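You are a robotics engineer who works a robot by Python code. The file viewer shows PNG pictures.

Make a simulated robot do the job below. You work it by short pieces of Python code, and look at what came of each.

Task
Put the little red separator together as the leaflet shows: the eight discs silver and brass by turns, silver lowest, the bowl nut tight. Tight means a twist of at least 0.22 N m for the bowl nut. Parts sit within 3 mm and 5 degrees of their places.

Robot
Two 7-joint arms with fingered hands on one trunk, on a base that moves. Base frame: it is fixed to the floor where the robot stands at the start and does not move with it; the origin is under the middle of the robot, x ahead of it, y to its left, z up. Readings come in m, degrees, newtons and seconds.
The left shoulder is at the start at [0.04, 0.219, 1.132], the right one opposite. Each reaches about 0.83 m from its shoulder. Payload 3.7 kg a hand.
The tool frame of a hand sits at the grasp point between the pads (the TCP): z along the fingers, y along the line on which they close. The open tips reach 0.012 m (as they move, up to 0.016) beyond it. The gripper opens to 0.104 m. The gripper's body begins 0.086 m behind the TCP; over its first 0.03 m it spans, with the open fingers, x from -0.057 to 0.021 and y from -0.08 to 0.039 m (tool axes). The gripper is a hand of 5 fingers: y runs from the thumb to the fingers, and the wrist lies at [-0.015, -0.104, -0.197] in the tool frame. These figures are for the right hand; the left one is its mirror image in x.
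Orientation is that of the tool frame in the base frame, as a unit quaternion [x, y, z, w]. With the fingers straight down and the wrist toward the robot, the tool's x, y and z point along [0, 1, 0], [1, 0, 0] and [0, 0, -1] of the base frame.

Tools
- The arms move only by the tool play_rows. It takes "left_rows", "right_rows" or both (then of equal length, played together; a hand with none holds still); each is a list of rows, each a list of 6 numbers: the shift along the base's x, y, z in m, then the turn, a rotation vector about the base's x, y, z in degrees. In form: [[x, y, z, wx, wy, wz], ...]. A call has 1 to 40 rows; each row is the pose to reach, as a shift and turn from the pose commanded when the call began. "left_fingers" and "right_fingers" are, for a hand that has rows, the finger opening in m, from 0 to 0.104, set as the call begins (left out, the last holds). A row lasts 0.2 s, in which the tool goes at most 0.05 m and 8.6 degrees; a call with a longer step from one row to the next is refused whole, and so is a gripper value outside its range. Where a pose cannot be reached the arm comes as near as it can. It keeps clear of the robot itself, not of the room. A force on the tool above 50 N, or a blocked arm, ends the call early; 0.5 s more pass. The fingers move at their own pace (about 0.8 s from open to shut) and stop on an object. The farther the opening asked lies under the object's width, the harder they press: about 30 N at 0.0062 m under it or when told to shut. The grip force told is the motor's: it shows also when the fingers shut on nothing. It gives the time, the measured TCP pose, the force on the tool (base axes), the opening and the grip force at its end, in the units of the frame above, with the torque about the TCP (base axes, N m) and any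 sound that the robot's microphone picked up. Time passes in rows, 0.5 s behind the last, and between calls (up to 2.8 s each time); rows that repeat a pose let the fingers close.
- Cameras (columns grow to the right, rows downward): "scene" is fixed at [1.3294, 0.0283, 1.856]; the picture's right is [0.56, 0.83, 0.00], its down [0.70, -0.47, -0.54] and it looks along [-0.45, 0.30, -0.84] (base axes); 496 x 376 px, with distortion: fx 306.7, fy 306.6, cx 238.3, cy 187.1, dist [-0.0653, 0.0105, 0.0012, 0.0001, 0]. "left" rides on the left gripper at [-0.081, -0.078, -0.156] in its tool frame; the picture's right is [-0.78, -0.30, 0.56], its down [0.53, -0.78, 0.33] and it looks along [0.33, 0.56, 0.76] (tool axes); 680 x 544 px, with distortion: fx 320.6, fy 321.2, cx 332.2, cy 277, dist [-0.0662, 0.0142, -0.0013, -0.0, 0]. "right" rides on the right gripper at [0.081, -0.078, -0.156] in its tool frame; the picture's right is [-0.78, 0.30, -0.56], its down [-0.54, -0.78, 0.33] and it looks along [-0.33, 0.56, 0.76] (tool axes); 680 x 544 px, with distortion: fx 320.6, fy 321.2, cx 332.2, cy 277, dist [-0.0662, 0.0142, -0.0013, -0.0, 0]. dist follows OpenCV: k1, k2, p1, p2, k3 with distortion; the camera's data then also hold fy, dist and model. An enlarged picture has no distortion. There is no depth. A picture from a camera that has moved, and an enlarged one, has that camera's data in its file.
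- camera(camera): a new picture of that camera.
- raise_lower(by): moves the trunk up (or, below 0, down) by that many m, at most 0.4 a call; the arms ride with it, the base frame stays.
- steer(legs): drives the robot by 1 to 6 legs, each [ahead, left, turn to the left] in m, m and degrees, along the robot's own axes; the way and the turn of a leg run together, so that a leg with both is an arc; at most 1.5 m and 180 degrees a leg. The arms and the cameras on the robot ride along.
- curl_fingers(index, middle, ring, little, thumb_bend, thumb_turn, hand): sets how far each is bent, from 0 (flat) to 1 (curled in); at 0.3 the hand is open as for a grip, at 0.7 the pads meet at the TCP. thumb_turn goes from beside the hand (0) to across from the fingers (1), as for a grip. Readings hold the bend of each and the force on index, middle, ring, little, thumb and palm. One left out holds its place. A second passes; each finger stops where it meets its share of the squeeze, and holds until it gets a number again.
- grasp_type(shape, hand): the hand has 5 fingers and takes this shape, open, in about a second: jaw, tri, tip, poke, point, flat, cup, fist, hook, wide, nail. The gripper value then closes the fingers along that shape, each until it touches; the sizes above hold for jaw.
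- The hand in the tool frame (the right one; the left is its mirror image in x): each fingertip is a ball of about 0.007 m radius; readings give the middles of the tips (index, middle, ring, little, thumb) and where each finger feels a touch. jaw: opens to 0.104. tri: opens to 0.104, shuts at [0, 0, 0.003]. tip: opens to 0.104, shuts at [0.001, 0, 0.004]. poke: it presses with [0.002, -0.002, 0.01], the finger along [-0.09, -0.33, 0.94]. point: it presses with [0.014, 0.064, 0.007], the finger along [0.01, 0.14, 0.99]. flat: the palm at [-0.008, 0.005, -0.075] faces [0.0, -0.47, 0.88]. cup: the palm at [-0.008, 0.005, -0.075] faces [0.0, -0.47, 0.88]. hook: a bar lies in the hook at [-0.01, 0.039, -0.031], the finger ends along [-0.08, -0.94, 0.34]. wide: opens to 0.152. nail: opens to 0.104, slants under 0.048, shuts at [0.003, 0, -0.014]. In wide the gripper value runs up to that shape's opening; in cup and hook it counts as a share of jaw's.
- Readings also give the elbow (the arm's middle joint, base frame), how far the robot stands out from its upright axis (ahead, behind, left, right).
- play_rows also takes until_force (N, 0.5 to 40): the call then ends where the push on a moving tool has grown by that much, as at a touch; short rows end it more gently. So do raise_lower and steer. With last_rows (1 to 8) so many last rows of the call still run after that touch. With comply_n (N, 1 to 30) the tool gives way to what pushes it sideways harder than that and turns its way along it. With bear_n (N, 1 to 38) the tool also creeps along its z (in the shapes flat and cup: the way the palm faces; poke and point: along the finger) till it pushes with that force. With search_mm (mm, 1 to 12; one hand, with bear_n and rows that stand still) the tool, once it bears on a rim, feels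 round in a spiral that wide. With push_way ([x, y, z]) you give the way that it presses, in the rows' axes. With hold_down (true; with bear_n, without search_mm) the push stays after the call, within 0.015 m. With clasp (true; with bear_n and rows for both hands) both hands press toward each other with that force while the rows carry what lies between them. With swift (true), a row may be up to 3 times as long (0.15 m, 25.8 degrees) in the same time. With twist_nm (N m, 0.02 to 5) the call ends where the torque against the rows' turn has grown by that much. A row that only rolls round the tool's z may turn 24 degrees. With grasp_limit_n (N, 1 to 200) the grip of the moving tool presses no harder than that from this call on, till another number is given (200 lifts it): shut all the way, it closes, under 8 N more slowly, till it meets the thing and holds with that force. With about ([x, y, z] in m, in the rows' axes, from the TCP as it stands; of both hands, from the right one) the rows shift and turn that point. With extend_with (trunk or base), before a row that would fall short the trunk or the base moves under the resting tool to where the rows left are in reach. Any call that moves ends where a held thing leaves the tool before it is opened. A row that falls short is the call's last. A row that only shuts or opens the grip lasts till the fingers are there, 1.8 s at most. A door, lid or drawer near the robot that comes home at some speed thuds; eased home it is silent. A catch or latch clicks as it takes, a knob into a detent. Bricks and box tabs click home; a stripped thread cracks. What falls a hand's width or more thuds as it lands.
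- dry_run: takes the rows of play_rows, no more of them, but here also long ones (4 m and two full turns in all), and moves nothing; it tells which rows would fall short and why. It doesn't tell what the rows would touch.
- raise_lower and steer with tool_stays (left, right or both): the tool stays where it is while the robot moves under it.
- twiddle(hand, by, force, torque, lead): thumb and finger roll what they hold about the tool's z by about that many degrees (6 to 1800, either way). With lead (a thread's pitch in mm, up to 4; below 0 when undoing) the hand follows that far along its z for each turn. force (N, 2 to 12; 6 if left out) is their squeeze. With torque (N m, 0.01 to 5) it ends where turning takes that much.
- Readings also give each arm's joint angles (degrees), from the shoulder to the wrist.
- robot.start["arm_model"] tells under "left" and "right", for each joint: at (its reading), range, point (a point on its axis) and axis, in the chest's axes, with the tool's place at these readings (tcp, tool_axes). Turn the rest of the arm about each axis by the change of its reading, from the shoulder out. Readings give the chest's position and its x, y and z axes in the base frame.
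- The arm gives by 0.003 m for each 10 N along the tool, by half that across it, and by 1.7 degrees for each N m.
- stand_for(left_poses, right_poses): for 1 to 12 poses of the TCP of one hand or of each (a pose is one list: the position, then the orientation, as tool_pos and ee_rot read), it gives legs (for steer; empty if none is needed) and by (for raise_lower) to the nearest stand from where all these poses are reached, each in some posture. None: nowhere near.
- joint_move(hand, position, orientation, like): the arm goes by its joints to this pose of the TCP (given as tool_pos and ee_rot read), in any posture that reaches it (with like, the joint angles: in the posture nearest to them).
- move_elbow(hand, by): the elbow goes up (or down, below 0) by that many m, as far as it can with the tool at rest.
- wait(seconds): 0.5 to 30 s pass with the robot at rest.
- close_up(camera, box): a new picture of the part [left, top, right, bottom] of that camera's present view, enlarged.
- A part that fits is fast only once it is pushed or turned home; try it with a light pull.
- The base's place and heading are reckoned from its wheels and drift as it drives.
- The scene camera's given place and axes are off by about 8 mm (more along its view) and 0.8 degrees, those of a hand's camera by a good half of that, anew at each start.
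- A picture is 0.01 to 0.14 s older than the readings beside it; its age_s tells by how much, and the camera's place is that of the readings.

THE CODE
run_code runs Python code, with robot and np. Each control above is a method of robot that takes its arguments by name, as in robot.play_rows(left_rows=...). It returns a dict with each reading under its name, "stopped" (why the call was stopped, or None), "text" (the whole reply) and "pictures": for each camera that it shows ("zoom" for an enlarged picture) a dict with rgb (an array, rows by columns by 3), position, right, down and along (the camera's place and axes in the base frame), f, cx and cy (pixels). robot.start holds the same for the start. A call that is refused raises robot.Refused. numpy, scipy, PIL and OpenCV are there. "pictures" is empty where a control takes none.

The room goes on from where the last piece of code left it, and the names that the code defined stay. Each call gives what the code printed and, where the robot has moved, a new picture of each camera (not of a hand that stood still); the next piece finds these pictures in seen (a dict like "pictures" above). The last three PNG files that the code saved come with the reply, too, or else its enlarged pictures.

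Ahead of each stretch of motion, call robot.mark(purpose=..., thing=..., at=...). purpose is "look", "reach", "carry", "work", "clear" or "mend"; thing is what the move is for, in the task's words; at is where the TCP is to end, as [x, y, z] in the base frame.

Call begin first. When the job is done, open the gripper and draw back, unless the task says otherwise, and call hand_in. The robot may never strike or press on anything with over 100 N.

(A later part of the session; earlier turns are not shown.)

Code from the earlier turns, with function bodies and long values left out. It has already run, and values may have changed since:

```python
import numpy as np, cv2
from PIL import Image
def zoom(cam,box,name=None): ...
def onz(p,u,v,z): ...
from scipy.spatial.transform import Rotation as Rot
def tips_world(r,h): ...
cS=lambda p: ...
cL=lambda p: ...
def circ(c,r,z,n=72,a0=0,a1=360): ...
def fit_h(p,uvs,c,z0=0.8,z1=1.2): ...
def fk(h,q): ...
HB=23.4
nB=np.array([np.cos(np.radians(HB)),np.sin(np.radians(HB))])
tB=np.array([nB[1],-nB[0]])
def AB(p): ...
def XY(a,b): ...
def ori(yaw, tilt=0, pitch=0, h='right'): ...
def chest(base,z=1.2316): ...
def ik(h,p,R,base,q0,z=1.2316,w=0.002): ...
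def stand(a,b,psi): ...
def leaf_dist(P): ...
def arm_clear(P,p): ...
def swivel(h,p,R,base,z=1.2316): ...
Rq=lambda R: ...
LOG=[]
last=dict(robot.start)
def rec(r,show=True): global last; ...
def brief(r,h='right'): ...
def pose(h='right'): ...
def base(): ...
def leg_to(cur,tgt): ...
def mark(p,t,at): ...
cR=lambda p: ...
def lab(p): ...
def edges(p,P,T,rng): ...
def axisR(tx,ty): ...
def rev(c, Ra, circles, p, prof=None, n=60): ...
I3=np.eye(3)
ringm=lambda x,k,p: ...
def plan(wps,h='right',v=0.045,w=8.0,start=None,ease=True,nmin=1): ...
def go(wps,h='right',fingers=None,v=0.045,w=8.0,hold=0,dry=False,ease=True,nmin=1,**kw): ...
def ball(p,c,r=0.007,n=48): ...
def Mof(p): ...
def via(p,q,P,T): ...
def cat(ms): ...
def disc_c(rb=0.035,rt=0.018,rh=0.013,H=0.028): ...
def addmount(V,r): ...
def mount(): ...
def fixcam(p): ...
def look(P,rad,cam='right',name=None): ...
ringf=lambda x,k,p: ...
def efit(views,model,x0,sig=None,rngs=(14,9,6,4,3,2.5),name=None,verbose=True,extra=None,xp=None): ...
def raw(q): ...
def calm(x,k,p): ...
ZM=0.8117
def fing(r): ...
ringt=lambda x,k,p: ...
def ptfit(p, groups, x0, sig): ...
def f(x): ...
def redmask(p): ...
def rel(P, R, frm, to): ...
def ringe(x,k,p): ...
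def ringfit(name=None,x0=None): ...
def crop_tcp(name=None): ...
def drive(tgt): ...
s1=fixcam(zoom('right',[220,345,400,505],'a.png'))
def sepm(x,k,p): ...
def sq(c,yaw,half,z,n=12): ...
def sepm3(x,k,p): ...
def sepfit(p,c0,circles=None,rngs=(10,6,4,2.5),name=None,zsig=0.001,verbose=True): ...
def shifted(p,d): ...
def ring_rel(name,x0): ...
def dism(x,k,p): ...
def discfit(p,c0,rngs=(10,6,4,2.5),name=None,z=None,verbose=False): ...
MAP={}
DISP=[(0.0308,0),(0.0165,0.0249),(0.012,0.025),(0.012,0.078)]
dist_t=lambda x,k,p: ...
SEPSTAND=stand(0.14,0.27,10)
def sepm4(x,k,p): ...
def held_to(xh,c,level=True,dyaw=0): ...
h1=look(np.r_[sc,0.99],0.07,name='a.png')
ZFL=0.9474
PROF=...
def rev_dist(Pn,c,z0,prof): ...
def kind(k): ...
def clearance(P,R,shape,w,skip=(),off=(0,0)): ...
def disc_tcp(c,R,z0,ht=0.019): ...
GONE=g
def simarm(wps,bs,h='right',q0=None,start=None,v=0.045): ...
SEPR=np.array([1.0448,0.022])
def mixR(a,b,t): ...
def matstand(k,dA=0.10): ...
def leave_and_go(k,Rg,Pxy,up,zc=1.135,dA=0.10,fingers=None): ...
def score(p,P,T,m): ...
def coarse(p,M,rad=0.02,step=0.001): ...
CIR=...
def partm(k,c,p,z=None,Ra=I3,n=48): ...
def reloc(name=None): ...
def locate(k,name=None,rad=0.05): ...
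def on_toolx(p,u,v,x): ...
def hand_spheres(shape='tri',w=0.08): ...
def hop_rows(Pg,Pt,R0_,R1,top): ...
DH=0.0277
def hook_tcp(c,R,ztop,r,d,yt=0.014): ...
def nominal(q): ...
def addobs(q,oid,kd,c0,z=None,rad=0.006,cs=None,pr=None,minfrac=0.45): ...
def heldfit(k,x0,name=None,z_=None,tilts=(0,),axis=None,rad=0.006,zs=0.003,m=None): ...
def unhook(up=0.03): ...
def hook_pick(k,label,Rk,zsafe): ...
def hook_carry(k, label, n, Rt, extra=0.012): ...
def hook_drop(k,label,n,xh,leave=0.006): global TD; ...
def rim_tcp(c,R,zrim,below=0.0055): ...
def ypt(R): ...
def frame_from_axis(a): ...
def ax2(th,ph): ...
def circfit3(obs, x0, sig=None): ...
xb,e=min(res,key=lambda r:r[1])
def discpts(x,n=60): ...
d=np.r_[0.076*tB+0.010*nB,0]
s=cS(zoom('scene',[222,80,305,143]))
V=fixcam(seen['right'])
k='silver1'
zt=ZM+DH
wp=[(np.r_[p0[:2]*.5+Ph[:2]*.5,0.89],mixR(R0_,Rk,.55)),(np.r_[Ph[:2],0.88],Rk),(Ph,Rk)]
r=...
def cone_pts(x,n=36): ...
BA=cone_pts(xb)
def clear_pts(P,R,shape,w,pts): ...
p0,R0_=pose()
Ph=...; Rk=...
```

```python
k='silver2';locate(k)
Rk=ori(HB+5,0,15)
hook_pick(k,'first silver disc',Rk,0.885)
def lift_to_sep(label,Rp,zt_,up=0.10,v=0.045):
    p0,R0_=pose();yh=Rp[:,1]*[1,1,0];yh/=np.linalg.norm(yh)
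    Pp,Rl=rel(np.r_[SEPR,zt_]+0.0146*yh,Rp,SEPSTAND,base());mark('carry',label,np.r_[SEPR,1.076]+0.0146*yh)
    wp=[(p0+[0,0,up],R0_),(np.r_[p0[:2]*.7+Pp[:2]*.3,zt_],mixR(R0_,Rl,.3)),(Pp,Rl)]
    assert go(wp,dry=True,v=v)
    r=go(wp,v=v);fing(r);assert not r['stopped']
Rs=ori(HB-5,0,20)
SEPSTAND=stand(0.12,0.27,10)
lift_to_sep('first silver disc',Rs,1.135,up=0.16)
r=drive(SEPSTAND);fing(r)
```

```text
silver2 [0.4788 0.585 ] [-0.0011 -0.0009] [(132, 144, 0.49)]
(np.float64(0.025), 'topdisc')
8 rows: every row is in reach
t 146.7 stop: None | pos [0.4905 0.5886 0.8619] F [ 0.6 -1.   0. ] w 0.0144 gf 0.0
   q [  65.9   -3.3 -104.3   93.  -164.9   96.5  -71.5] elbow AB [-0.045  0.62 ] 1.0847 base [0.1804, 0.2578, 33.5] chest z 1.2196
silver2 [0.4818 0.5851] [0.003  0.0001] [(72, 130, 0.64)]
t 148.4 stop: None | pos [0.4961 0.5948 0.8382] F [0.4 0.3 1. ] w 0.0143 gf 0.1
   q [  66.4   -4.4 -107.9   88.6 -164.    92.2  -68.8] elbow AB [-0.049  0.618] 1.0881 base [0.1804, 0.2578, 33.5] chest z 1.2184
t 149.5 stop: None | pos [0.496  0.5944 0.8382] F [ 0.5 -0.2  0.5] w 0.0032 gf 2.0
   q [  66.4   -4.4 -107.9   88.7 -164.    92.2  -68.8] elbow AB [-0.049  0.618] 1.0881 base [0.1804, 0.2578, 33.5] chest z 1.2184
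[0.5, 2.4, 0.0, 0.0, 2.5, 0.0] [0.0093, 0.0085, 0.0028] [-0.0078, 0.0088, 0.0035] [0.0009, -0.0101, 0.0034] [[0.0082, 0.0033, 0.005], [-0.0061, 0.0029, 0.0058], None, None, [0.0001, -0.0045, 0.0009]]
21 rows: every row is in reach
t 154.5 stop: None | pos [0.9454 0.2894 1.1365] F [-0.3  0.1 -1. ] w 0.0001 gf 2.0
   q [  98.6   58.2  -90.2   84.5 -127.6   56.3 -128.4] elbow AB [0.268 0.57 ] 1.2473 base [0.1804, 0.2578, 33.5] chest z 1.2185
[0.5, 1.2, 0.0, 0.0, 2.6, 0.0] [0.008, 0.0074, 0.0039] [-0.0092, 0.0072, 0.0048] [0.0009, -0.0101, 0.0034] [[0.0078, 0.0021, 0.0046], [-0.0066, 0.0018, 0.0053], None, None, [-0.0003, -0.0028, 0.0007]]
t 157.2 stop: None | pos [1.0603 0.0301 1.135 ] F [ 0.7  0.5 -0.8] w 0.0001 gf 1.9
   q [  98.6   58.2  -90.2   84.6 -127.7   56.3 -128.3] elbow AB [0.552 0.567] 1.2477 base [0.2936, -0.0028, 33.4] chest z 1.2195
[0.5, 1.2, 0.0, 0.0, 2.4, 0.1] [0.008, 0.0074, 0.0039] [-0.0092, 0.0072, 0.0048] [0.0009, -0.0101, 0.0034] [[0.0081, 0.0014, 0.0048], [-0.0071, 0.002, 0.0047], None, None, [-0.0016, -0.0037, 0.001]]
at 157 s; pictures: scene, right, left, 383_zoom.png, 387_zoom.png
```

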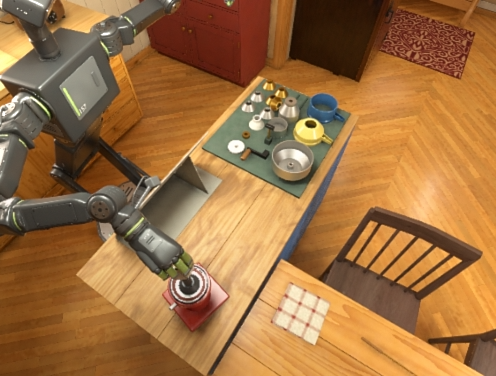

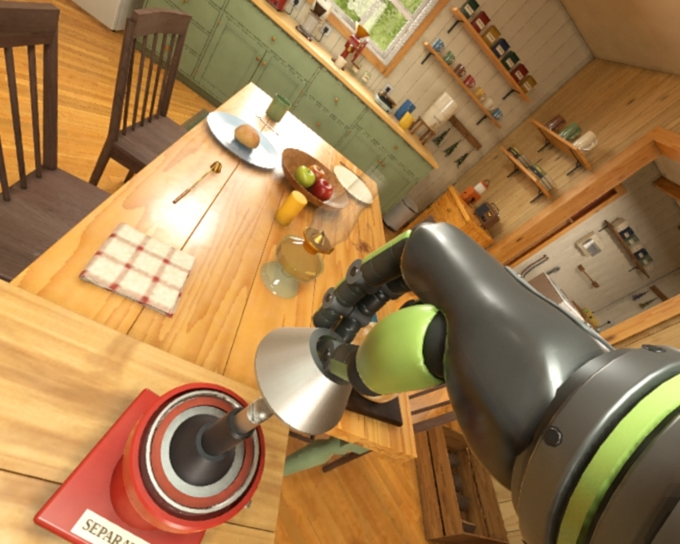

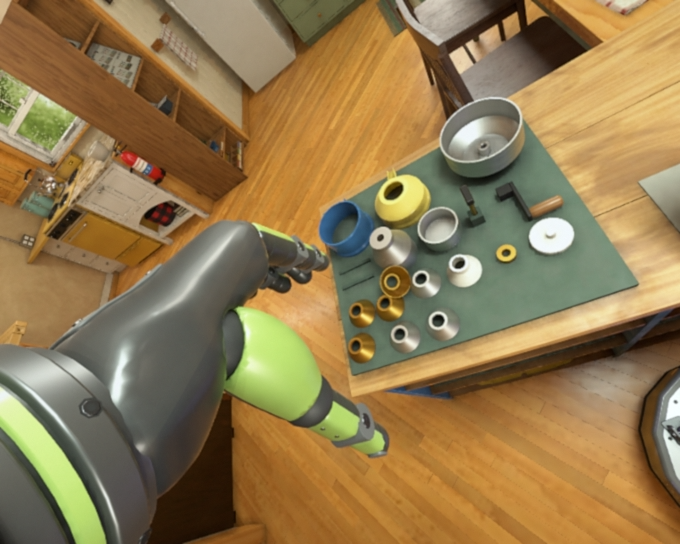

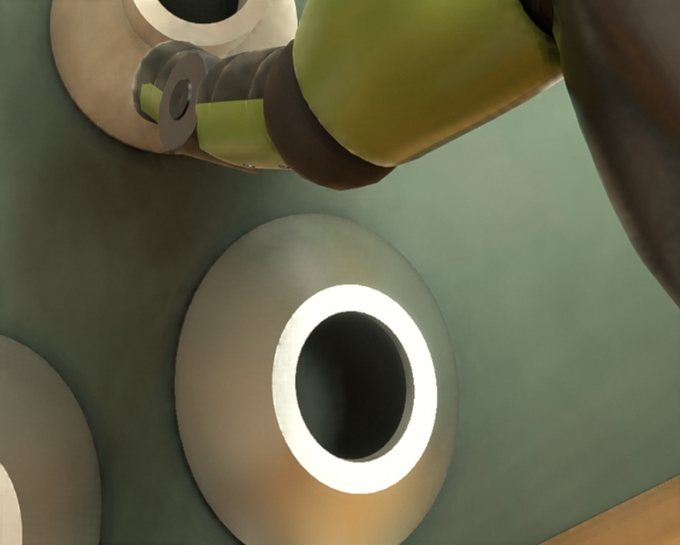

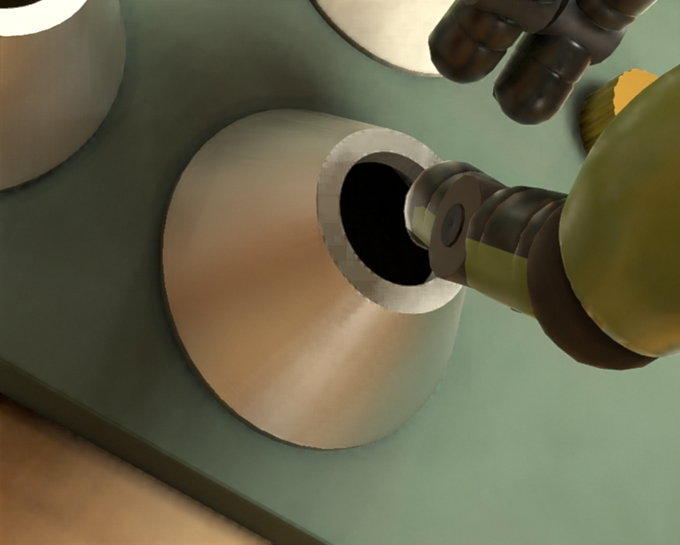

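```python
def sep_locate(extra=(),name=None,zc=0.975,rad=0.075,base_c=None):
    global SEPR
    h=look(np.r_[SEPR,zc],rad)
    cs=[(0.0509,0.955,'all'),(0.0557,0.9506,'all')] if base_c is None else base_c
    def m_(x,i,p): return cat([rev(np.r_[x[:2],x[2]],I3,cs,p,n=72)]+[rev(np.r_[x[:2],x[2]+z],I3,c_,p,pr,n=48) for z,c_,pr in extra])
    d=coarse(h,m_(np.r_[SEPR,0],0,h),0.015,0.001)
    x,st=efit([h],m_,np.r_[SEPR+d,0],sig=[1,1,.0002],rngs=(5,3,2.5),name=name,verbose=False)
    print('sep',x,x[:2]-SEPR,st);SEPR=x[:2].copy();return x,st
EXD=[(ZFL,[(0.0308,0.0005,'vis'),(0.0165,0.0249,'vis'),(0.0108,0.078,'near')],DISP)]
x,st=sep_locate(EXD,'a.png')
yh=Rs[:,1]*[1,1,0];yh/=np.linalg.norm(yh)
xh,st=heldfit(k,np.r_[pose()[0]-0.0146*yh-[0,0,0.0263],0,0],'b.png',tilts=(-8,0,8),axis=Rs[:,0],rad=0.005,zs=0.001)
```

```text
sep [1.0463 0.0225 0.0002] [0.0015 0.0005] [(170, 240, 0.64)]
held [1.0452 0.0249 1.1106] tilt [1.  3.8] rel tcp [-0.0151 -0.0052 -0.0244] [(95, 126, 0.46)]
at 157 s; pictures: a.png, b.png
```

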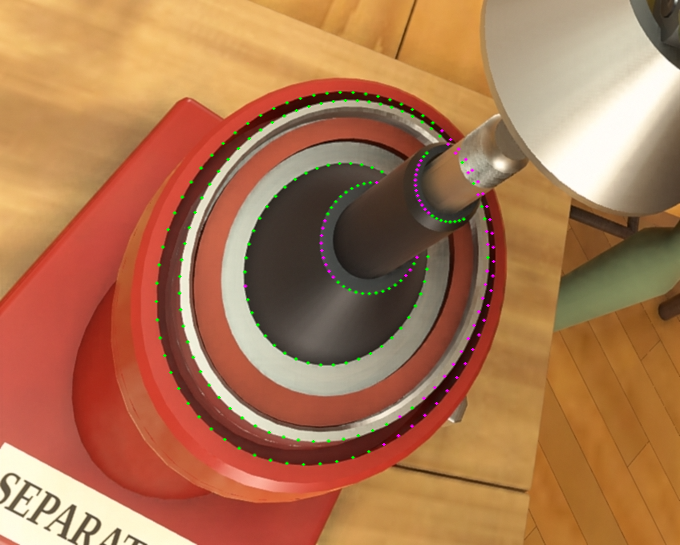

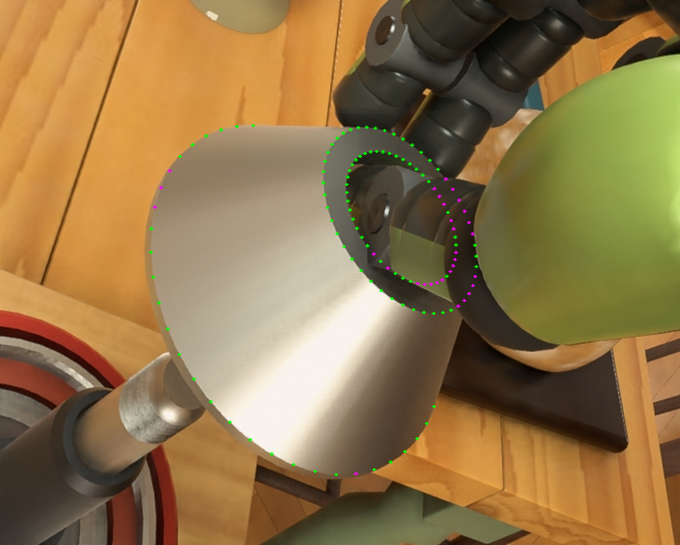

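```python
hq=look(np.r_[SEPR,0.975],0.075)
vs=[s1,h1,hq];c0s=[[1.0485,.024],[1.044,.0221],SEPR]
def sm(x,i,p):
    c=np.r_[x[2*i:2*i+2],0];ms=[rev(c,I3,[(x[6],x[7],'all'),(x[8],x[9],'all')],p,n=72)]
    if i>0: ms.append(rev(c+[0,0,ZFL],I3,[(0.0308,0.0005,'vis'),(0.0165,0.0249,'vis'),(0.0108,0.078,'near')],p,DISP,n=48))
    return cat(ms)
x,st=efit(vs,sm,np.r_[np.ravel(c0s),0.0509,0.9555,0.0557,0.952],rngs=(8,6,4,3,2),name='a.png')
Image.open('a.png').resize((1530,409)).save('a.png')
```

```text
fit [1.0483 0.024  1.0438 0.022  1.0461 0.0226 0.0508 0.9562 0.0556 0.952 ] [(114, 144, 0.35), (193, 240, 0.55), (224, 240, 0.6)]
at 157 s; pictures: a.png
```

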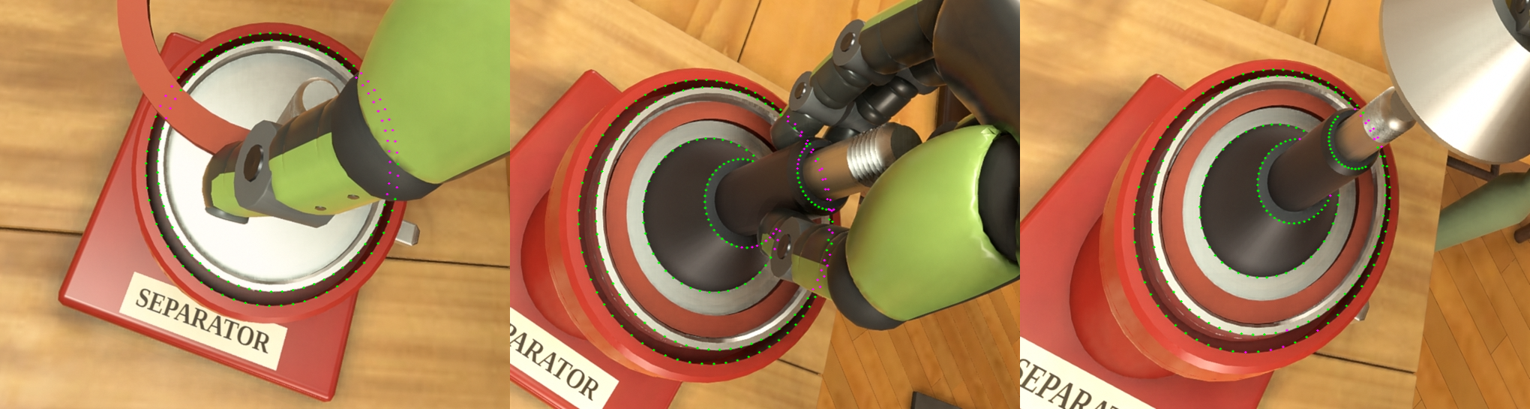

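```python
SEPR=x[4:6].copy();SEPC=[(0.0508,0.9562,'all'),(0.0556,0.952,'all')]
_sl=sep_locate
def sep_locate(extra=(),name=None,zc=0.975,rad=0.075,base_c=None): return _sl(extra,name,zc,rad,SEPC if base_c is None else base_c)
Pt,Rt=held_to(xh,np.r_[SEPR,1.060])
r=go([(np.r_[Pt[:2],Pt[2]+0.02],Rt),(Pt,Rt)],v=0.02);fing(r)
x,st=sep_locate(EXD)
xh,st=heldfit(k,np.r_[SEPR,1.060,0,0],'b.png',rad=0.004,zs=0.001)
Pt,Rt=held_to(xh,np.r_[SEPR,1.042])
r=go([(np.r_[Pt[:2],Pt[2]+0.012],Rt),(Pt,Rt)],v=0.003,until_force=1.5,ease=False);fing(r);print(tips_world(last,'right')[4])
xh,st=heldfit(k,np.r_[SEPR,pose()[0][2]-0.026,0,0],'b.png',rad=0.004,zs=0.001)
```

```text
t 158.3 stop: None | pos [1.0577 0.0291 1.0861] F [-0.5  0.2  0.1] w 0.0001 gf 1.8
   q [  92.4   60.   -91.8   88.9 -139.4   52.2 -119.3] elbow AB [0.56  0.566] 1.2237 base [0.2935, -0.0028, 33.4] chest z 1.218
[0.6, 1.2, 0.0, 0.0, 2.4, 0.1] [0.008, 0.0074, 0.0039] [-0.0092, 0.0072, 0.0048] [0.0009, -0.0101, 0.0034] [[0.0078, 0.0015, 0.0046], [-0.0075, 0.002, 0.005], None, None, [-0.0014, -0.0047, 0.001]]
sep [1.0455 0.0225 0.0005] [-0.0006 -0.0001] [(216, 240, 0.57)]
held [1.0442 0.0235 1.061 ] tilt [0.1 0.1] rel tcp [-0.0135 -0.0056 -0.0251] [(92, 126, 0.46)]
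t 159.8 stop: stopped in row 5 (right hand): the force on the tool changed by as much as was asked; the commanded pose now lies on the row's line, as far along as the tool got | pos [1.0584 0.0282 1.0757] F [0.5 0.9 1.4] w 0.0005 gf 1.8
   q [  91.2   59.9  -92.    88.5 -140.5   51.3 -118.4] elbow AB [0.558 0.567] 1.2238 base [0.2936, -0.0028, 33.4] chest z 1.2179
[0.9, 1.5, 0.0, 0.0, 4.5, 0.0] [0.0087, 0.0086, 0.0041] [-0.0092, 0.0072, 0.0048] [-0.0003, -0.009, 0.0033] [[0.0087, 0.0032, 0.0051], [-0.0066, 0.0025, 0.0048], None, None, [0.0002, -0.0054, 0.0022]]
[1.0519 0.0255 1.0692]
held [1.045  0.0227 1.0509] tilt [0.3 0.6] rel tcp [-0.0134 -0.0055 -0.0248] [(94, 126, 0.44)]
at 160 s; pictures: scene, right, b.png
```

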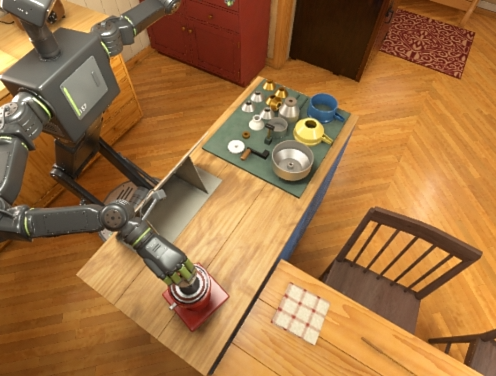

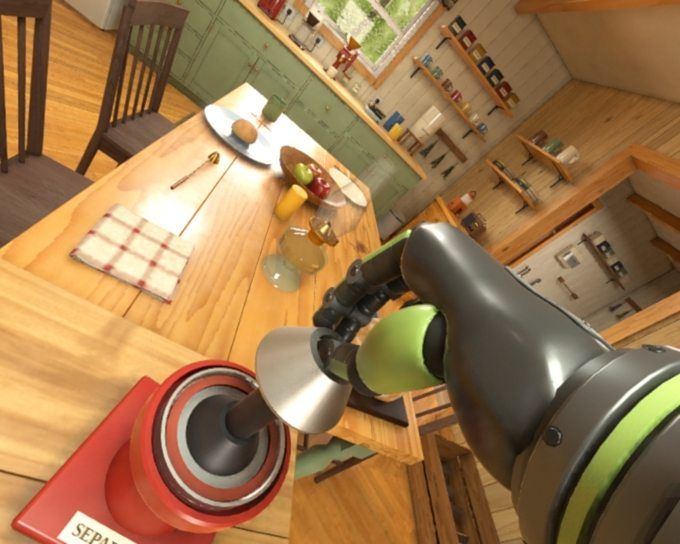

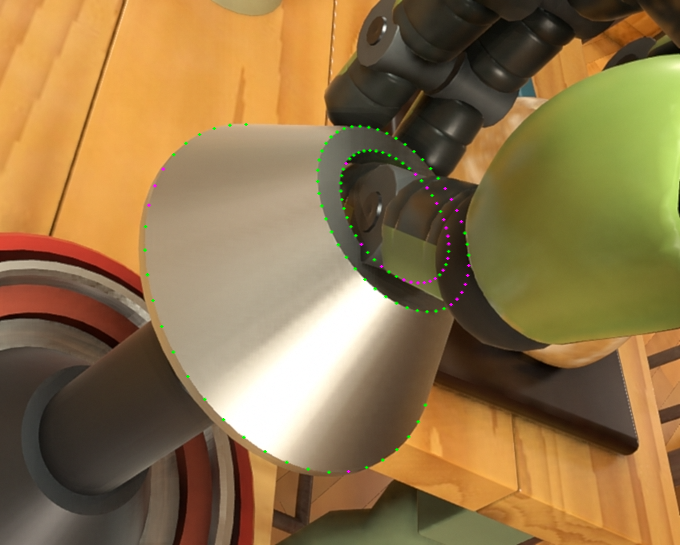

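```python
p0,R0_=pose()
r=go([(p0+[0,0,0.0012],R0_)],fingers=0.014);fing(r)
print([l for l in r['text'].split('\n') if ':' not in l or 'sound' in l or 'hear' in l])
h=look(np.r_[SEPR,1.0],0.075,name='a.png')
```

```text
t 160.6 stop: None | pos [1.0607 0.0267 1.0772] F [0.9 1.1 0.5] w 0.0083 gf 0.0
   q [  91.3   59.9  -92.    88.6 -140.9   51.3 -118.5] elbow AB [0.561 0.568] 1.2238 base [0.2936, -0.0028, 33.4] chest z 1.218
[0.0, 0.0, 0.0, 0.0, 1.8, 0.0] [0.009, 0.0131, 0.0041] [-0.0089, 0.0121, 0.0049] [-0.0005, -0.0112, 0.0029] [None, None, None, None, [0.0043, -0.0176, 0.0086]]
[]
at 161 s; pictures: scene, right, a.png
```

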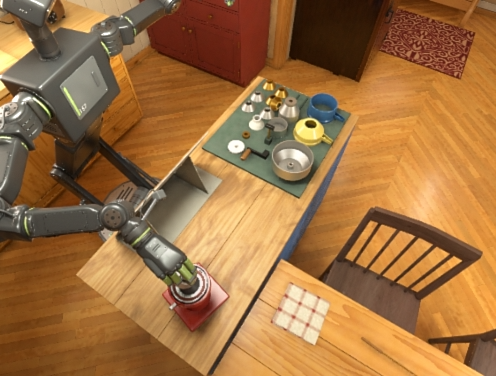

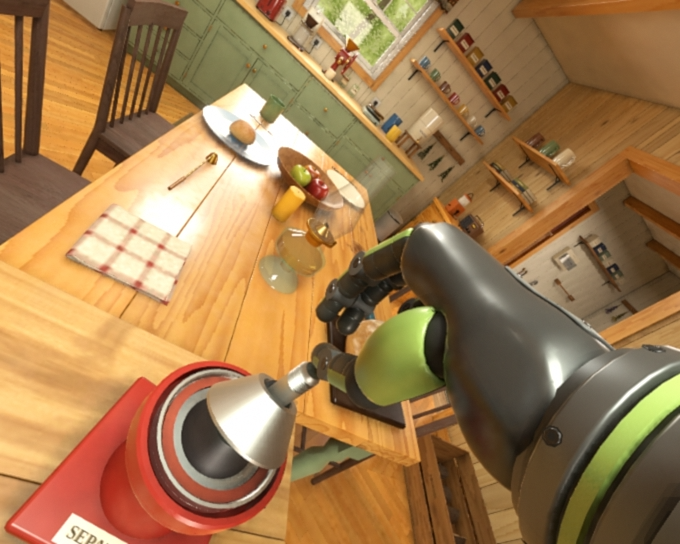

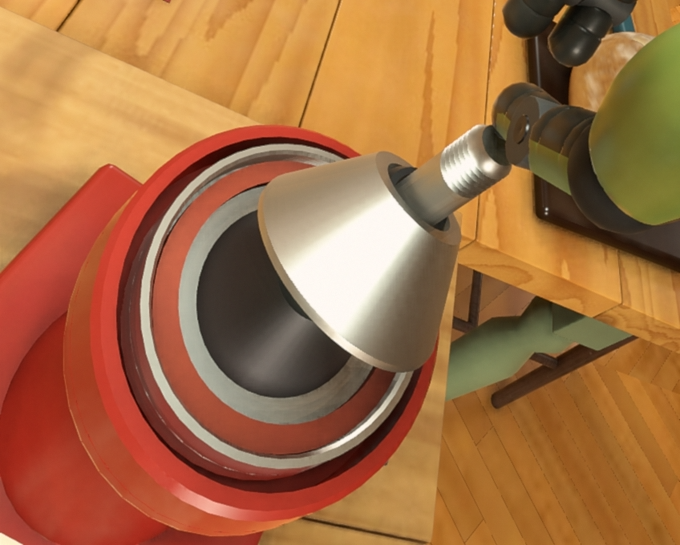

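```python
s=cS(zoom('scene',[150,245,233,308]))
so=[(377,158),(392,152),(420,170),(458,228),(450,240),(415,218),(385,185)];sr=[(258,210),(268,185),(275,265),(320,325),(380,366),(415,372),(434,355)]
res=[circfit3([(h,so,0.018,DH),(h,sr,0.0347,0.0)],np.r_[SEPR,1.005,th,ph]) for th in(.2,.4) for ph in(0,1.5,3,4.5)]
xs_,e=min(res,key=lambda r:r[1]);print(xs_[:3],np.degrees(xs_[3:]),e,'hub',xs_[:3]+0.0245*ax2(*xs_[3:])-np.r_[SEPR,0])
a=ax2(*xs_[3:]);rv=Rot.from_matrix(frame_from_axis(a)).as_rotvec()
xh,st=heldfit(k,np.r_[xs_[:3],rv[:2]],'a.png',z_=h,rad=0.002,zs=0.01)
print('hub',xh[:3]+axisR(*xh[3:])@[0,0,0.0245]-np.r_[SEPR,0],axisR(*xh[3:])[:,2])
Image.fromarray(cv2.resize(s['rgb'],None,fx=1.5,fy=1.5,interpolation=cv2.INTER_CUBIC)).save('b.png')
```

```text
[1.0329 0.0211 1.0018] [-31.4903 182.1196] 1.7621124694097243 hub [ 0.0002 -0.0009  1.0227]
held [1.0355 0.0207 0.9984] tilt [-0.4 31.5] rel tcp [-0.0252 -0.006  -0.0788] [(100, 123, 0.33)]
hub [ 0.0029 -0.0015  1.0192] [0.5231 0.0075 0.8522]
at 161 s; pictures: a.png, b.png
```

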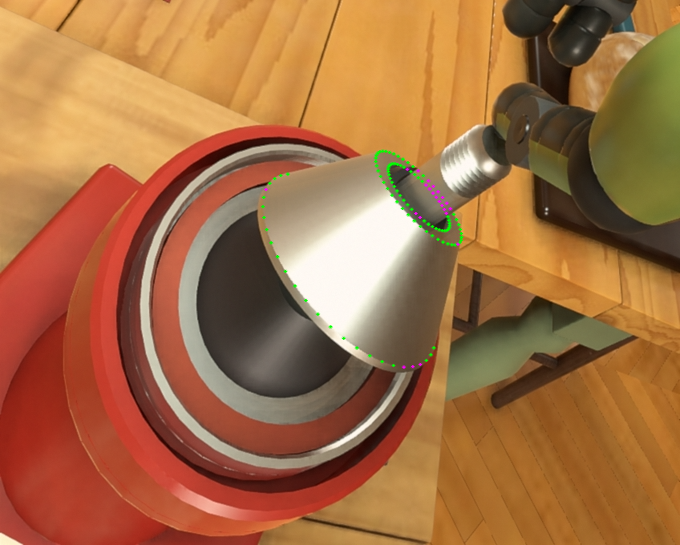

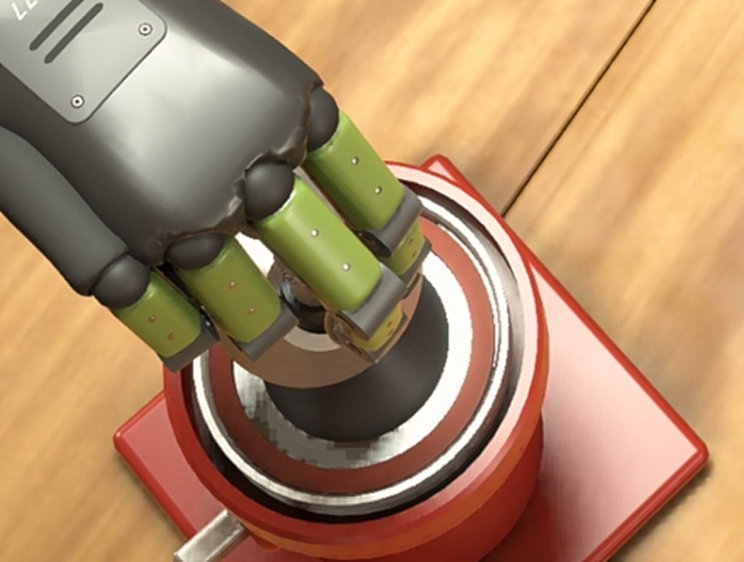

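```python
def centre_push(yaw,zend=1.008,w=0.056):
    p0,R0_=pose();Rc=ori(yaw,0,0);c=np.r_[SEPR,0]
    mark('mend','disc on the spindle',c+[0,0,zend])
    r=go([(np.r_[p0[:2]*.7+SEPR*.3,p0[2]+0.006],mixR(R0_,Rc,.25)),(c+[0,0,1.062],mixR(R0_,Rc,.9)),(c+[0,0,1.042],Rc)],fingers=w,v=0.015);fing(r)
    x,st=sep_locate(());c=np.r_[SEPR,0]
    r=go([(c+[0,0,1.034],Rc),(c+[0,0,zend],Rc)],v=0.004,until_force=4,ease=False);fing(r)
    return look(np.r_[SEPR,0.99],0.07,name='a.png')
h=centre_push(5)
```

```text
t 162.6 stop: None | pos [1.0426 0.0239 1.041 ] F [-0.7 -0.1  0.3] w 0.056 gf 0.0
   q [  93.    49.5  -90.9   71.7 -118.1   69.2 -124.3] elbow AB [0.516 0.605] 1.2322 base [0.2935, -0.0028, 33.4] chest z 1.218
[0.1, 0.0, 0.1, 0.1, 0.1, 0.0] [0.0076, 0.0353, 0.0047] [-0.009, 0.0348, 0.0048] [0.0003, -0.0365, 0.0031] None
sep [ 1.0429  0.0216 -0.0004] [-0.0025 -0.0008] [(115, 144, 0.39)]
t 164.8 stop: None | pos [1.0434 0.021  1.0092] F [-0.2  0.5  0.7] w 0.056 gf 0.0
   q [  89.6   50.3  -91.9   72.9 -120.9   65.5 -121.4] elbow AB [0.52  0.604] 1.2178 base [0.2935, -0.0028, 33.4] chest z 1.218
[0.0, 0.0, 0.0, 0.0, 0.0, 0.0] [0.0076, 0.0353, 0.0047] [-0.009, 0.0348, 0.0048] [0.0003, -0.0365, 0.0031] None
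at 165 s; pictures: scene, right, a.png
```

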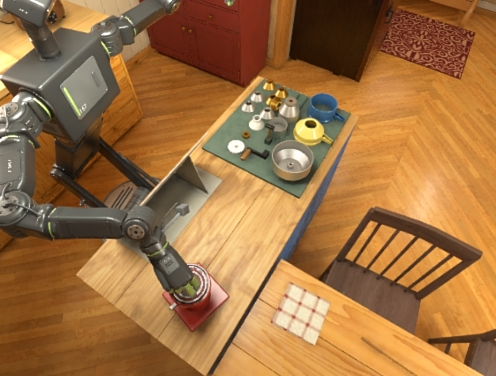

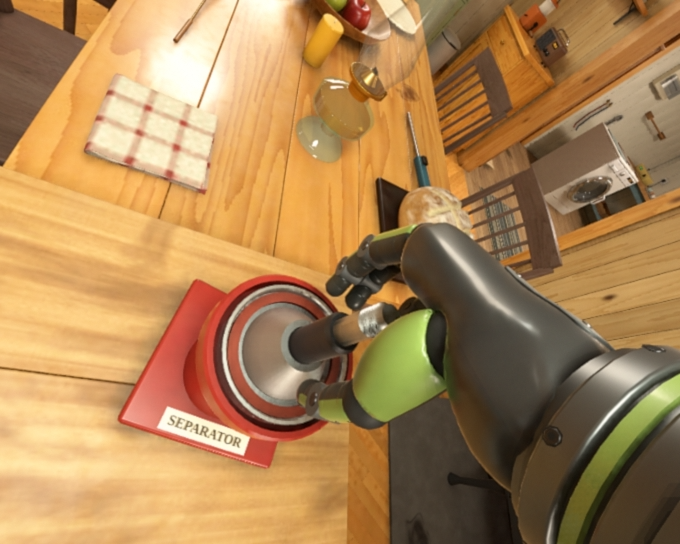

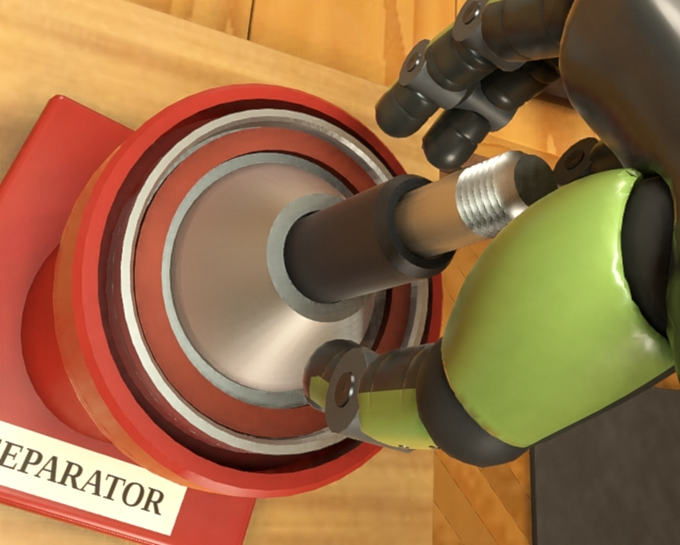

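```python
import inspect, time
print(CIR, SEPC, EXD, GONE, MAP, SEPR, PROF)
z_=look(np.r_[SEPR,0.99],0.07,name='a.png')
Image.fromarray(robot.camera(camera='scene')['pictures']['scene']['rgb']).resize((992,752)).save('b.png')
Image.fromarray(robot.camera(camera='left')['pictures']['left']['rgb']).save('c.png')
```

```text
{'disc': ([(0.018, 0.0277, 'all'), (0.0129, 0.0277, 'all'), (0.0344, 0.0005, 'vis')], [(0.0344, 0), (0.0344, 0.0005), (0.018, 0.0277)]), 'topdisc': ([(0.018, 0.043, 'all'), (0.0127, 0.043, 'all'), (0.0347, 0.0005, 'vis')], [(0.035, 0), (0.018, 0.028), (0.018, 0.043)]), 'nut': ([(0.0081, 0.015, 'all'), (0.0166, 0.015, 'all')], None), 'cup': ([(0.0408, 0.047, 'all'), (0.0378, 0.047, 'all')], None), 'float': ([(0.0353, 0.01, 'all')], None), 'distr': ([(0.0308, 0.0005, 'vis'), (0.0084, 0.078, 'all'), (0.0108, 0.078, 'all'), (0.0165, 0.0249, 'vis')], [(0.0308, 0), (0.0165, 0.0249), (0.012, 0.025), (0.012, 0.078)])} [(0.0508, 0.9562, 'all'), (0.0556, 0.952, 'all')] [(0.9474, [(0.0308, 0.0005, 'vis'), (0.0165, 0.0249, 'vis'), (0.0108, 0.078, 'near')], [(0.0308, 0), (0.0165, 0.0249), (0.012, 0.025), (0.012, 0.078)])] {'distr', 'brassA'} {'silver1': array([0.532 , 0.7079]), 'silver2': array([0.4818, 0.5851]), 'silver3': array([0.4466, 0.665 ]), 'silver4': array([0.4147, 0.741 ]), 'brassA': array([0.5516, 0.4195]), 'brassB': array([0.4817, 0.7814]), 'brassC': array([0.4604, 0.8519]), 'distr': array([0.5559, 0.6165]), 'topdisc': array([0.5561, 0.6297]), 'nut': array([0.5833, 0.5508]), 'hood': array([0.6012, 0.7799]), 'cup': array([0.6357, 0.6797]), 'yellow': array([0.7342, 0.7822]), 'blue': array([0.6601, 0.9209]), 'brassD': array([0.3836, 0.841 ]), 'float': array([0.6162, 0.4761]), 'tank': array([0.8301, 0.5951]), 'tap': array([0.6683, 0.6101])} [1.0429 0.0216]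 {'disc': [(0.035, 0), (0.018, 0.028)], 'topdisc': [(0.035, 0), (0.018, 0.028), (0.018, 0.043)], 'nut': [(0.017, 0), (0.017, 0.015)], 'hood': [(0.047, 0), (0.047, 0.048), (0.026, 0.083), (0.026, 0.093)], 'cup': [(0.041, 0), (0.041, 0.047)], 'yellow': [(0.066, 0), (0.062, 0.03), (0.033, 0.066)], 'blue': [(0.066, 0), (0.062, 0.012), (0.062, 0.067)], 'float': [(0.0353, 0), (0.0353, 0.01), (0.0083, 0.0101), (0.0083, 0.023)], 'tank': [(0.04, 0), (0.079, 0.035), (0.079, 0.082)], 'tap': [(0.014, 0), (0.014, 0.018), (0.005, 0.0181), (0.005, 0.075), (0.022, 0.0751), (0.022, 0.09)]}
at 165 s; pictures: a.png, b.png, c.png
```

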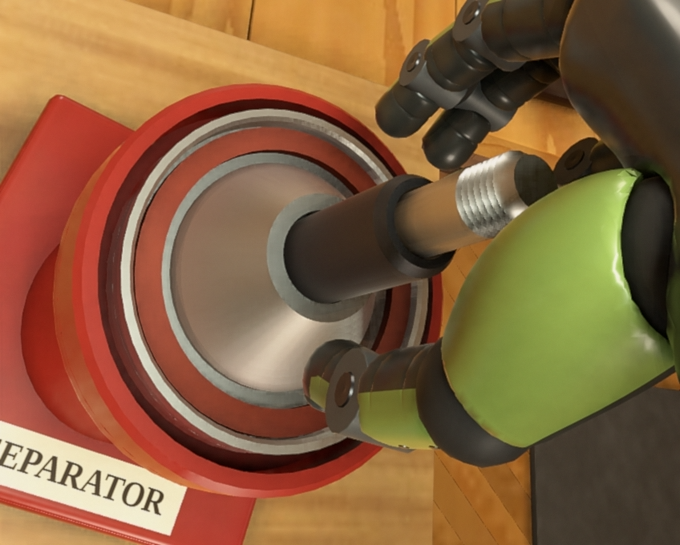

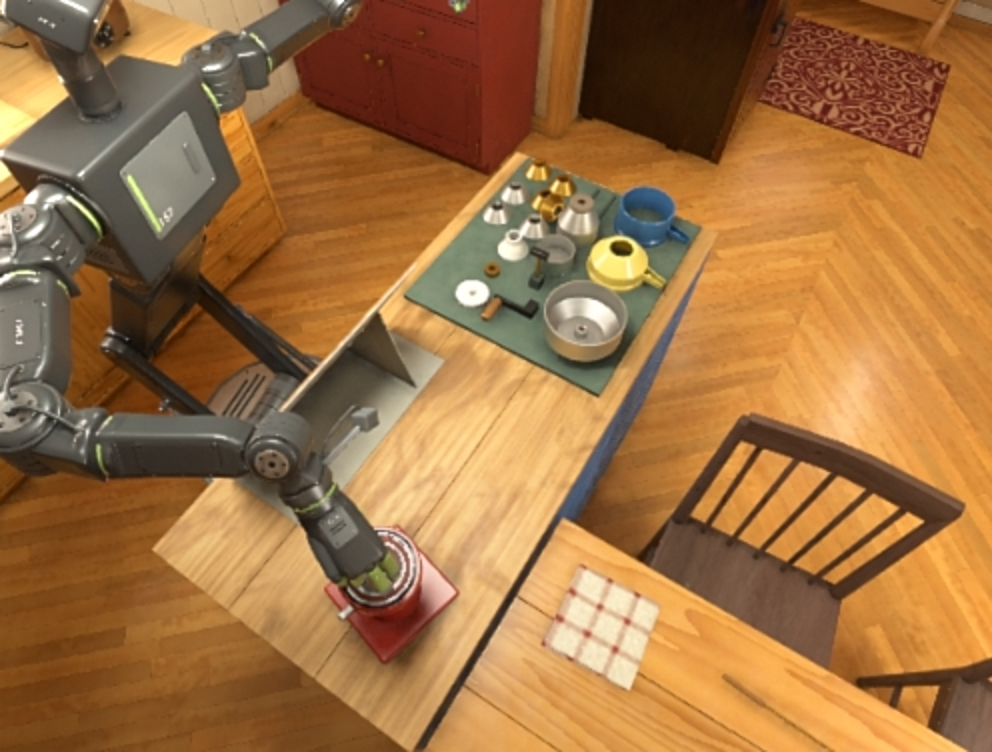

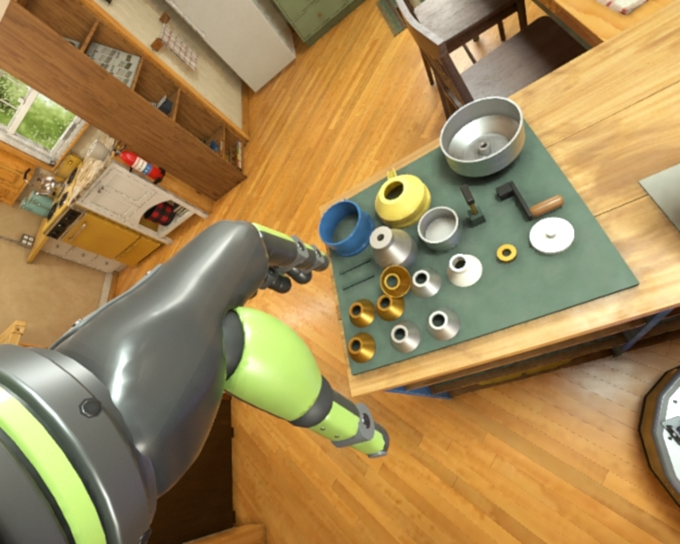

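```python
zl=zoom('left',[300,150,520,380],'c.png')
```

```text
at 165 s; pictures: c.png
```

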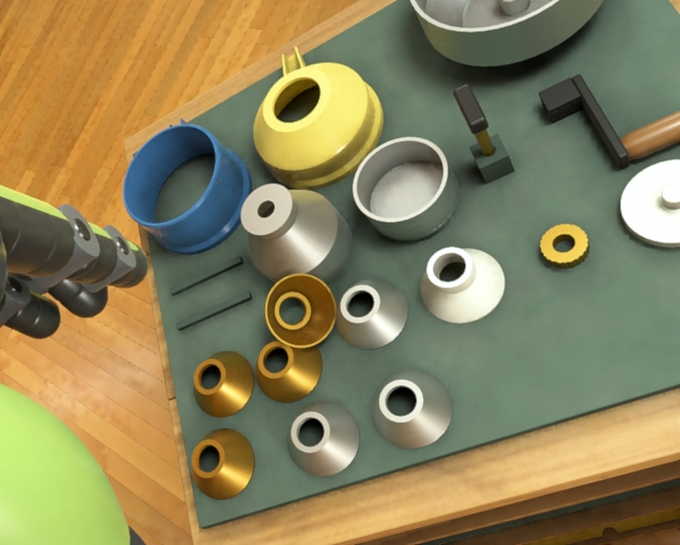

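```python
GONE.add('silver2')
def stack_fit(z0,name=None,k='silver2',h=None):
    global SEPR
    h=look(np.r_[SEPR,0.975],0.075) if h is None else h
    def m_(x,i,p): return cat([rev(np.r_[x[:2],0],I3,SEPC,p,n=72),rev(np.r_[x[:2]+x[3:5],x[2]],I3,[(0.018,0.0277,'near'),(0.0129,0.0277,'near'),(0.0344,0.0005,'vis')],p,CIR['disc'][1],n=64)])
    best=None
    for dz in (-0.004,-0.002,0,0.002,0.004):
        x,st=efit([h],m_,np.r_[SEPR,z0+dz,0,0],sig=[1,1,1,.0004,.0004],rngs=(4,3,2.5),verbose=False)
        if best is None or st[0][0]>best[1][0][0]: best=(x,st)
    x,st=efit([h],m_,best[0],sig=[1,1,1,.0004,.0004],rngs=(2.5,),verbose=False,name=name,xp=np.r_[best[0][:3],0,0])
    print('stack',x,st);return x,st
x,st=stack_fit(0.951,'a.png')
```

```text
stack [ 1.0441  0.0214  0.9499 -0.0002  0.0006] [(217, 255, 0.38)]
at 165 s; pictures: a.png
```

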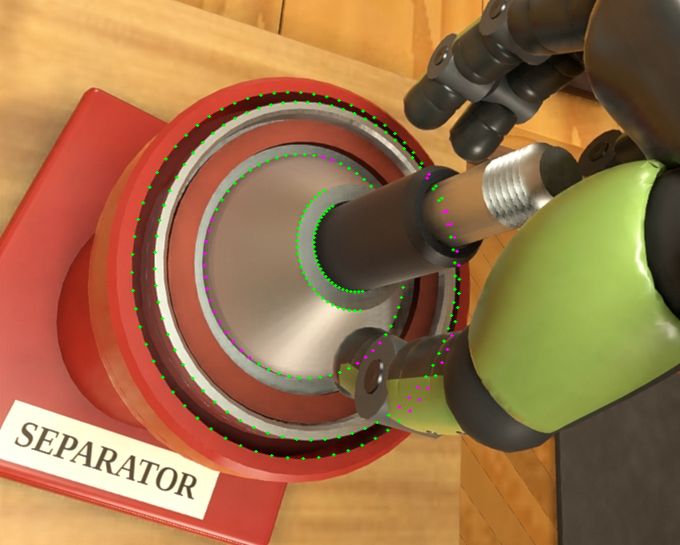

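```python
bs=sorted({tuple(np.r_[AB(l['robot x, y, heading'][:2]),l['robot x, y, heading'][2]-HB].round(2)) for l in LOG if 'robot x, y, heading' in l});print(bs)
print('left tcp',AB(pose('left')[0]),pose('left')[0][2],[ (k,last[k]) for k in last if 'stand' in k or 'out' in k])
S=cS(robot.camera(camera='scene')['pictures']['scene'])
for uv in [(487,170),(300,88),(530,125),(582,118),(718,160),(285,222),(225,300)]:
    print(uv,AB(onz(S,uv[0]/2,uv[1]/2,0)).round(2))
Rk=ori(HB+5,0,15)
for k in ['brassD','brassC','silver4','silver3','silver1']:
    print(k,AB(MAP[k]),clearance(hook_tcp(MAP[k],Rk,ZM+DH,.006,.0075),Rk,'tri',0.014,skip=(k,)))
```

```text
[(np.float64(-0.61), np.float64(0.25), np.float64(-0.2)), (np.float64(-0.2), np.float64(0.27), np.float64(0.5)), (np.float64(-0.16), np.float64(0.27), np.float64(10.1)), (np.float64(-0.0), np.float64(-0.0), np.float64(-23.5)), (np.float64(0.12), np.float64(0.27), np.float64(10.0)), (np.float64(0.14), np.float64(0.27), np.float64(-0.1)), (np.float64(0.14), np.float64(0.27), np.float64(9.9)), (np.float64(0.14), np.float64(0.27), np.float64(10.0))]
left tcp [-0.4077  0.5395] 1.2872 [('stands out', [0.698, 0.301, 0.592, 0.513]), ("right joints allow a turn about the tool's z of", [70.0, -30.0]), ('right hand out of reach, approached as far as the arm can', "row 3 (row 3: the arm would meet the robot's body; short by 0.003 m and 3.0 degrees)")]
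(487, 170) [-1.39  0.05]
(300, 88) [-1.42 -1.11]
(530, 125) [-1.77  0.05]
(582, 118) [-1.96  0.23]
(718, 160) [-2.03  0.9 ]
(285, 222) [-0.66 -0.5 ]
(225, 300) [-0.21 -0.41]
brassD [-0.6195  0.6861] (np.float64(0.014), 'brassC')
brassC [-0.599   0.7609] (np.float64(0.0369), 'brassD')
silver4 [-0.5154  0.6749] (np.float64(0.0153), 'brassB')
silver3 [-0.4329  0.674 ] (np.float64(0.0302), 'silver1')
silver1 [-0.4384  0.7693] (np.float64(0.0061), 'hood')
at 165 s; pictures: none, as the robot has not moved
```

```python
k='brassD';Rk=ori(HB+5,0,15)
Ph=hook_tcp(MAP[k],Rk,ZM+DH,-0.001,-0.016)
mark('reach','second disc (brass)',hook_tcp(MAP[k],Rk,ZM+DH,.0055,.0075))
leave_and_go(k,Rk,Ph[:2],0.08,dA=0.08)
reloc('a.png')
```

```text
16 rows: every row is in reach
t 168.8 stop: None | pos [0.6553 0.2419 1.1334] F [-0.6  0.3  0.2] w 0.056 gf 0.1
   q [ 110.5   15.7  -91.8  121.  -120.6  100.4  -72.9] elbow AB [0.342 0.645] 1.3259 base [0.2936, -0.0028, 33.4] chest z 1.2177
t 173.6 stop: None | pos [0.3907 0.8446 1.1333] F [-0.4 -0.1  0.3] w 0.056 gf 0.1
   q [ 110.5   15.8  -91.8  121.  -120.6  100.3  -72.9] elbow AB [-0.312  0.642] 1.3252 base [0.0324, 0.5976, 33.9] chest z 1.2181
reloc [-0.0041  0.0001  0.0087] [(454, 564, 0.66)] ['silver1', 'silver3', 'silver4', 'brassB', 'brassC', 'brassD']
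at 174 s; pictures: scene, right, left, a.png
```

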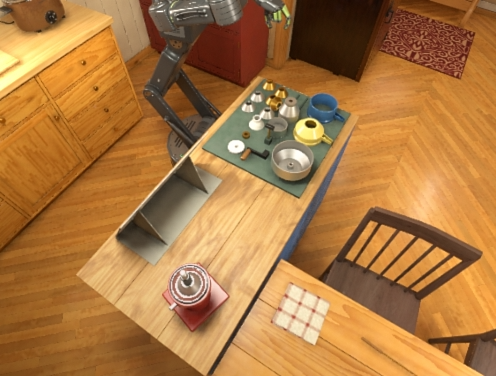

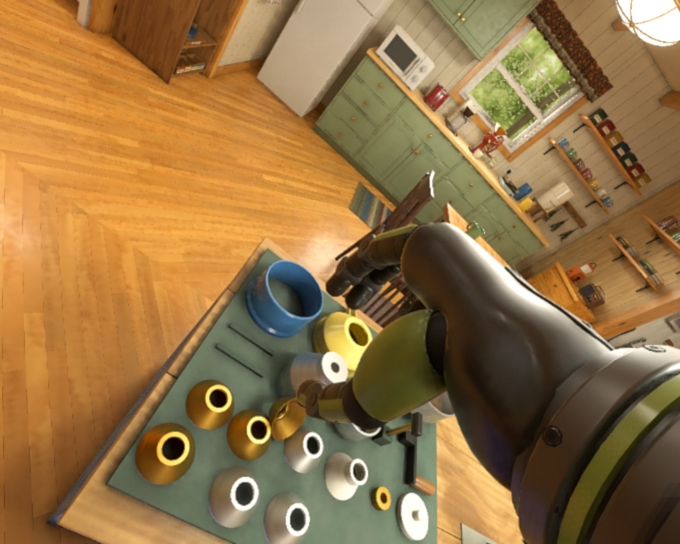

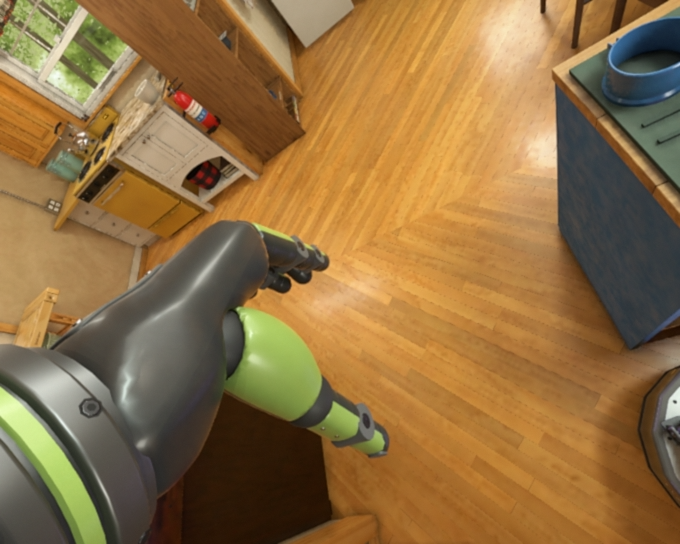

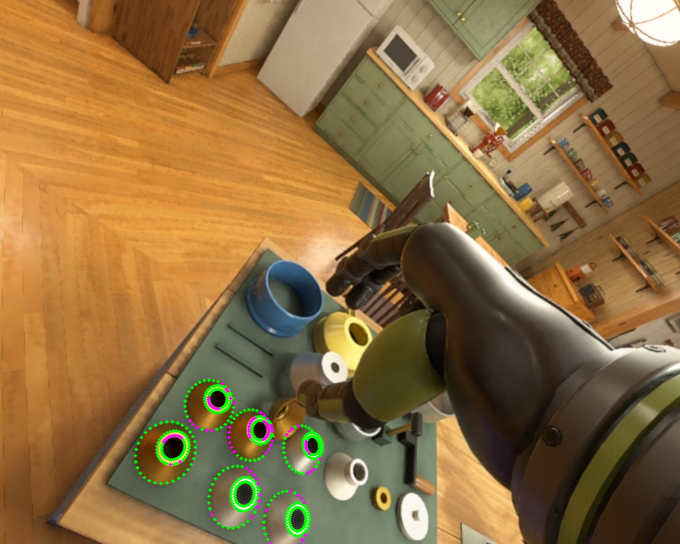

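```python
hook_pick('brassD','second disc (brass)',Rk,0.9)
z_=look(np.r_[MAP['brassD'],ZM+.02],0.055,name='a.png')
```

```text
(np.float64(0.0139), 'brassC')
8 rows: every row is in reach
t 175.5 stop: None | pos [0.3897 0.8461 0.8627] F [ 0.3  0.3 -0.3] w 0.013 gf 0.1
   q [  82.9    7.3 -122.4  110.9 -155.8   91.   -52.9] elbow AB [-0.359  0.659] 1.1688 base [0.0323, 0.5976, 33.9] chest z 1.2181
brassD [0.3797 0.8394] [ 0.0008 -0.0011] [(53, 130, 0.6)]
Traceback (most recent call last):
  File "code118", line 1, in <module>
    hook_pick('brassD','second disc (brass)',Rk,0.9)
    ~~~~~~~~~^^^^^^^^^^^^^^^^^^^^^^^^^^^^^^^^^^^^^^^
  File "code91", line 13, in hook_pick
    st=locate(k);assert st[0][0]>70
                        ^^^^^^^^^^^
AssertionError
at 176 s; pictures: scene, right, 437_zoom.png
```

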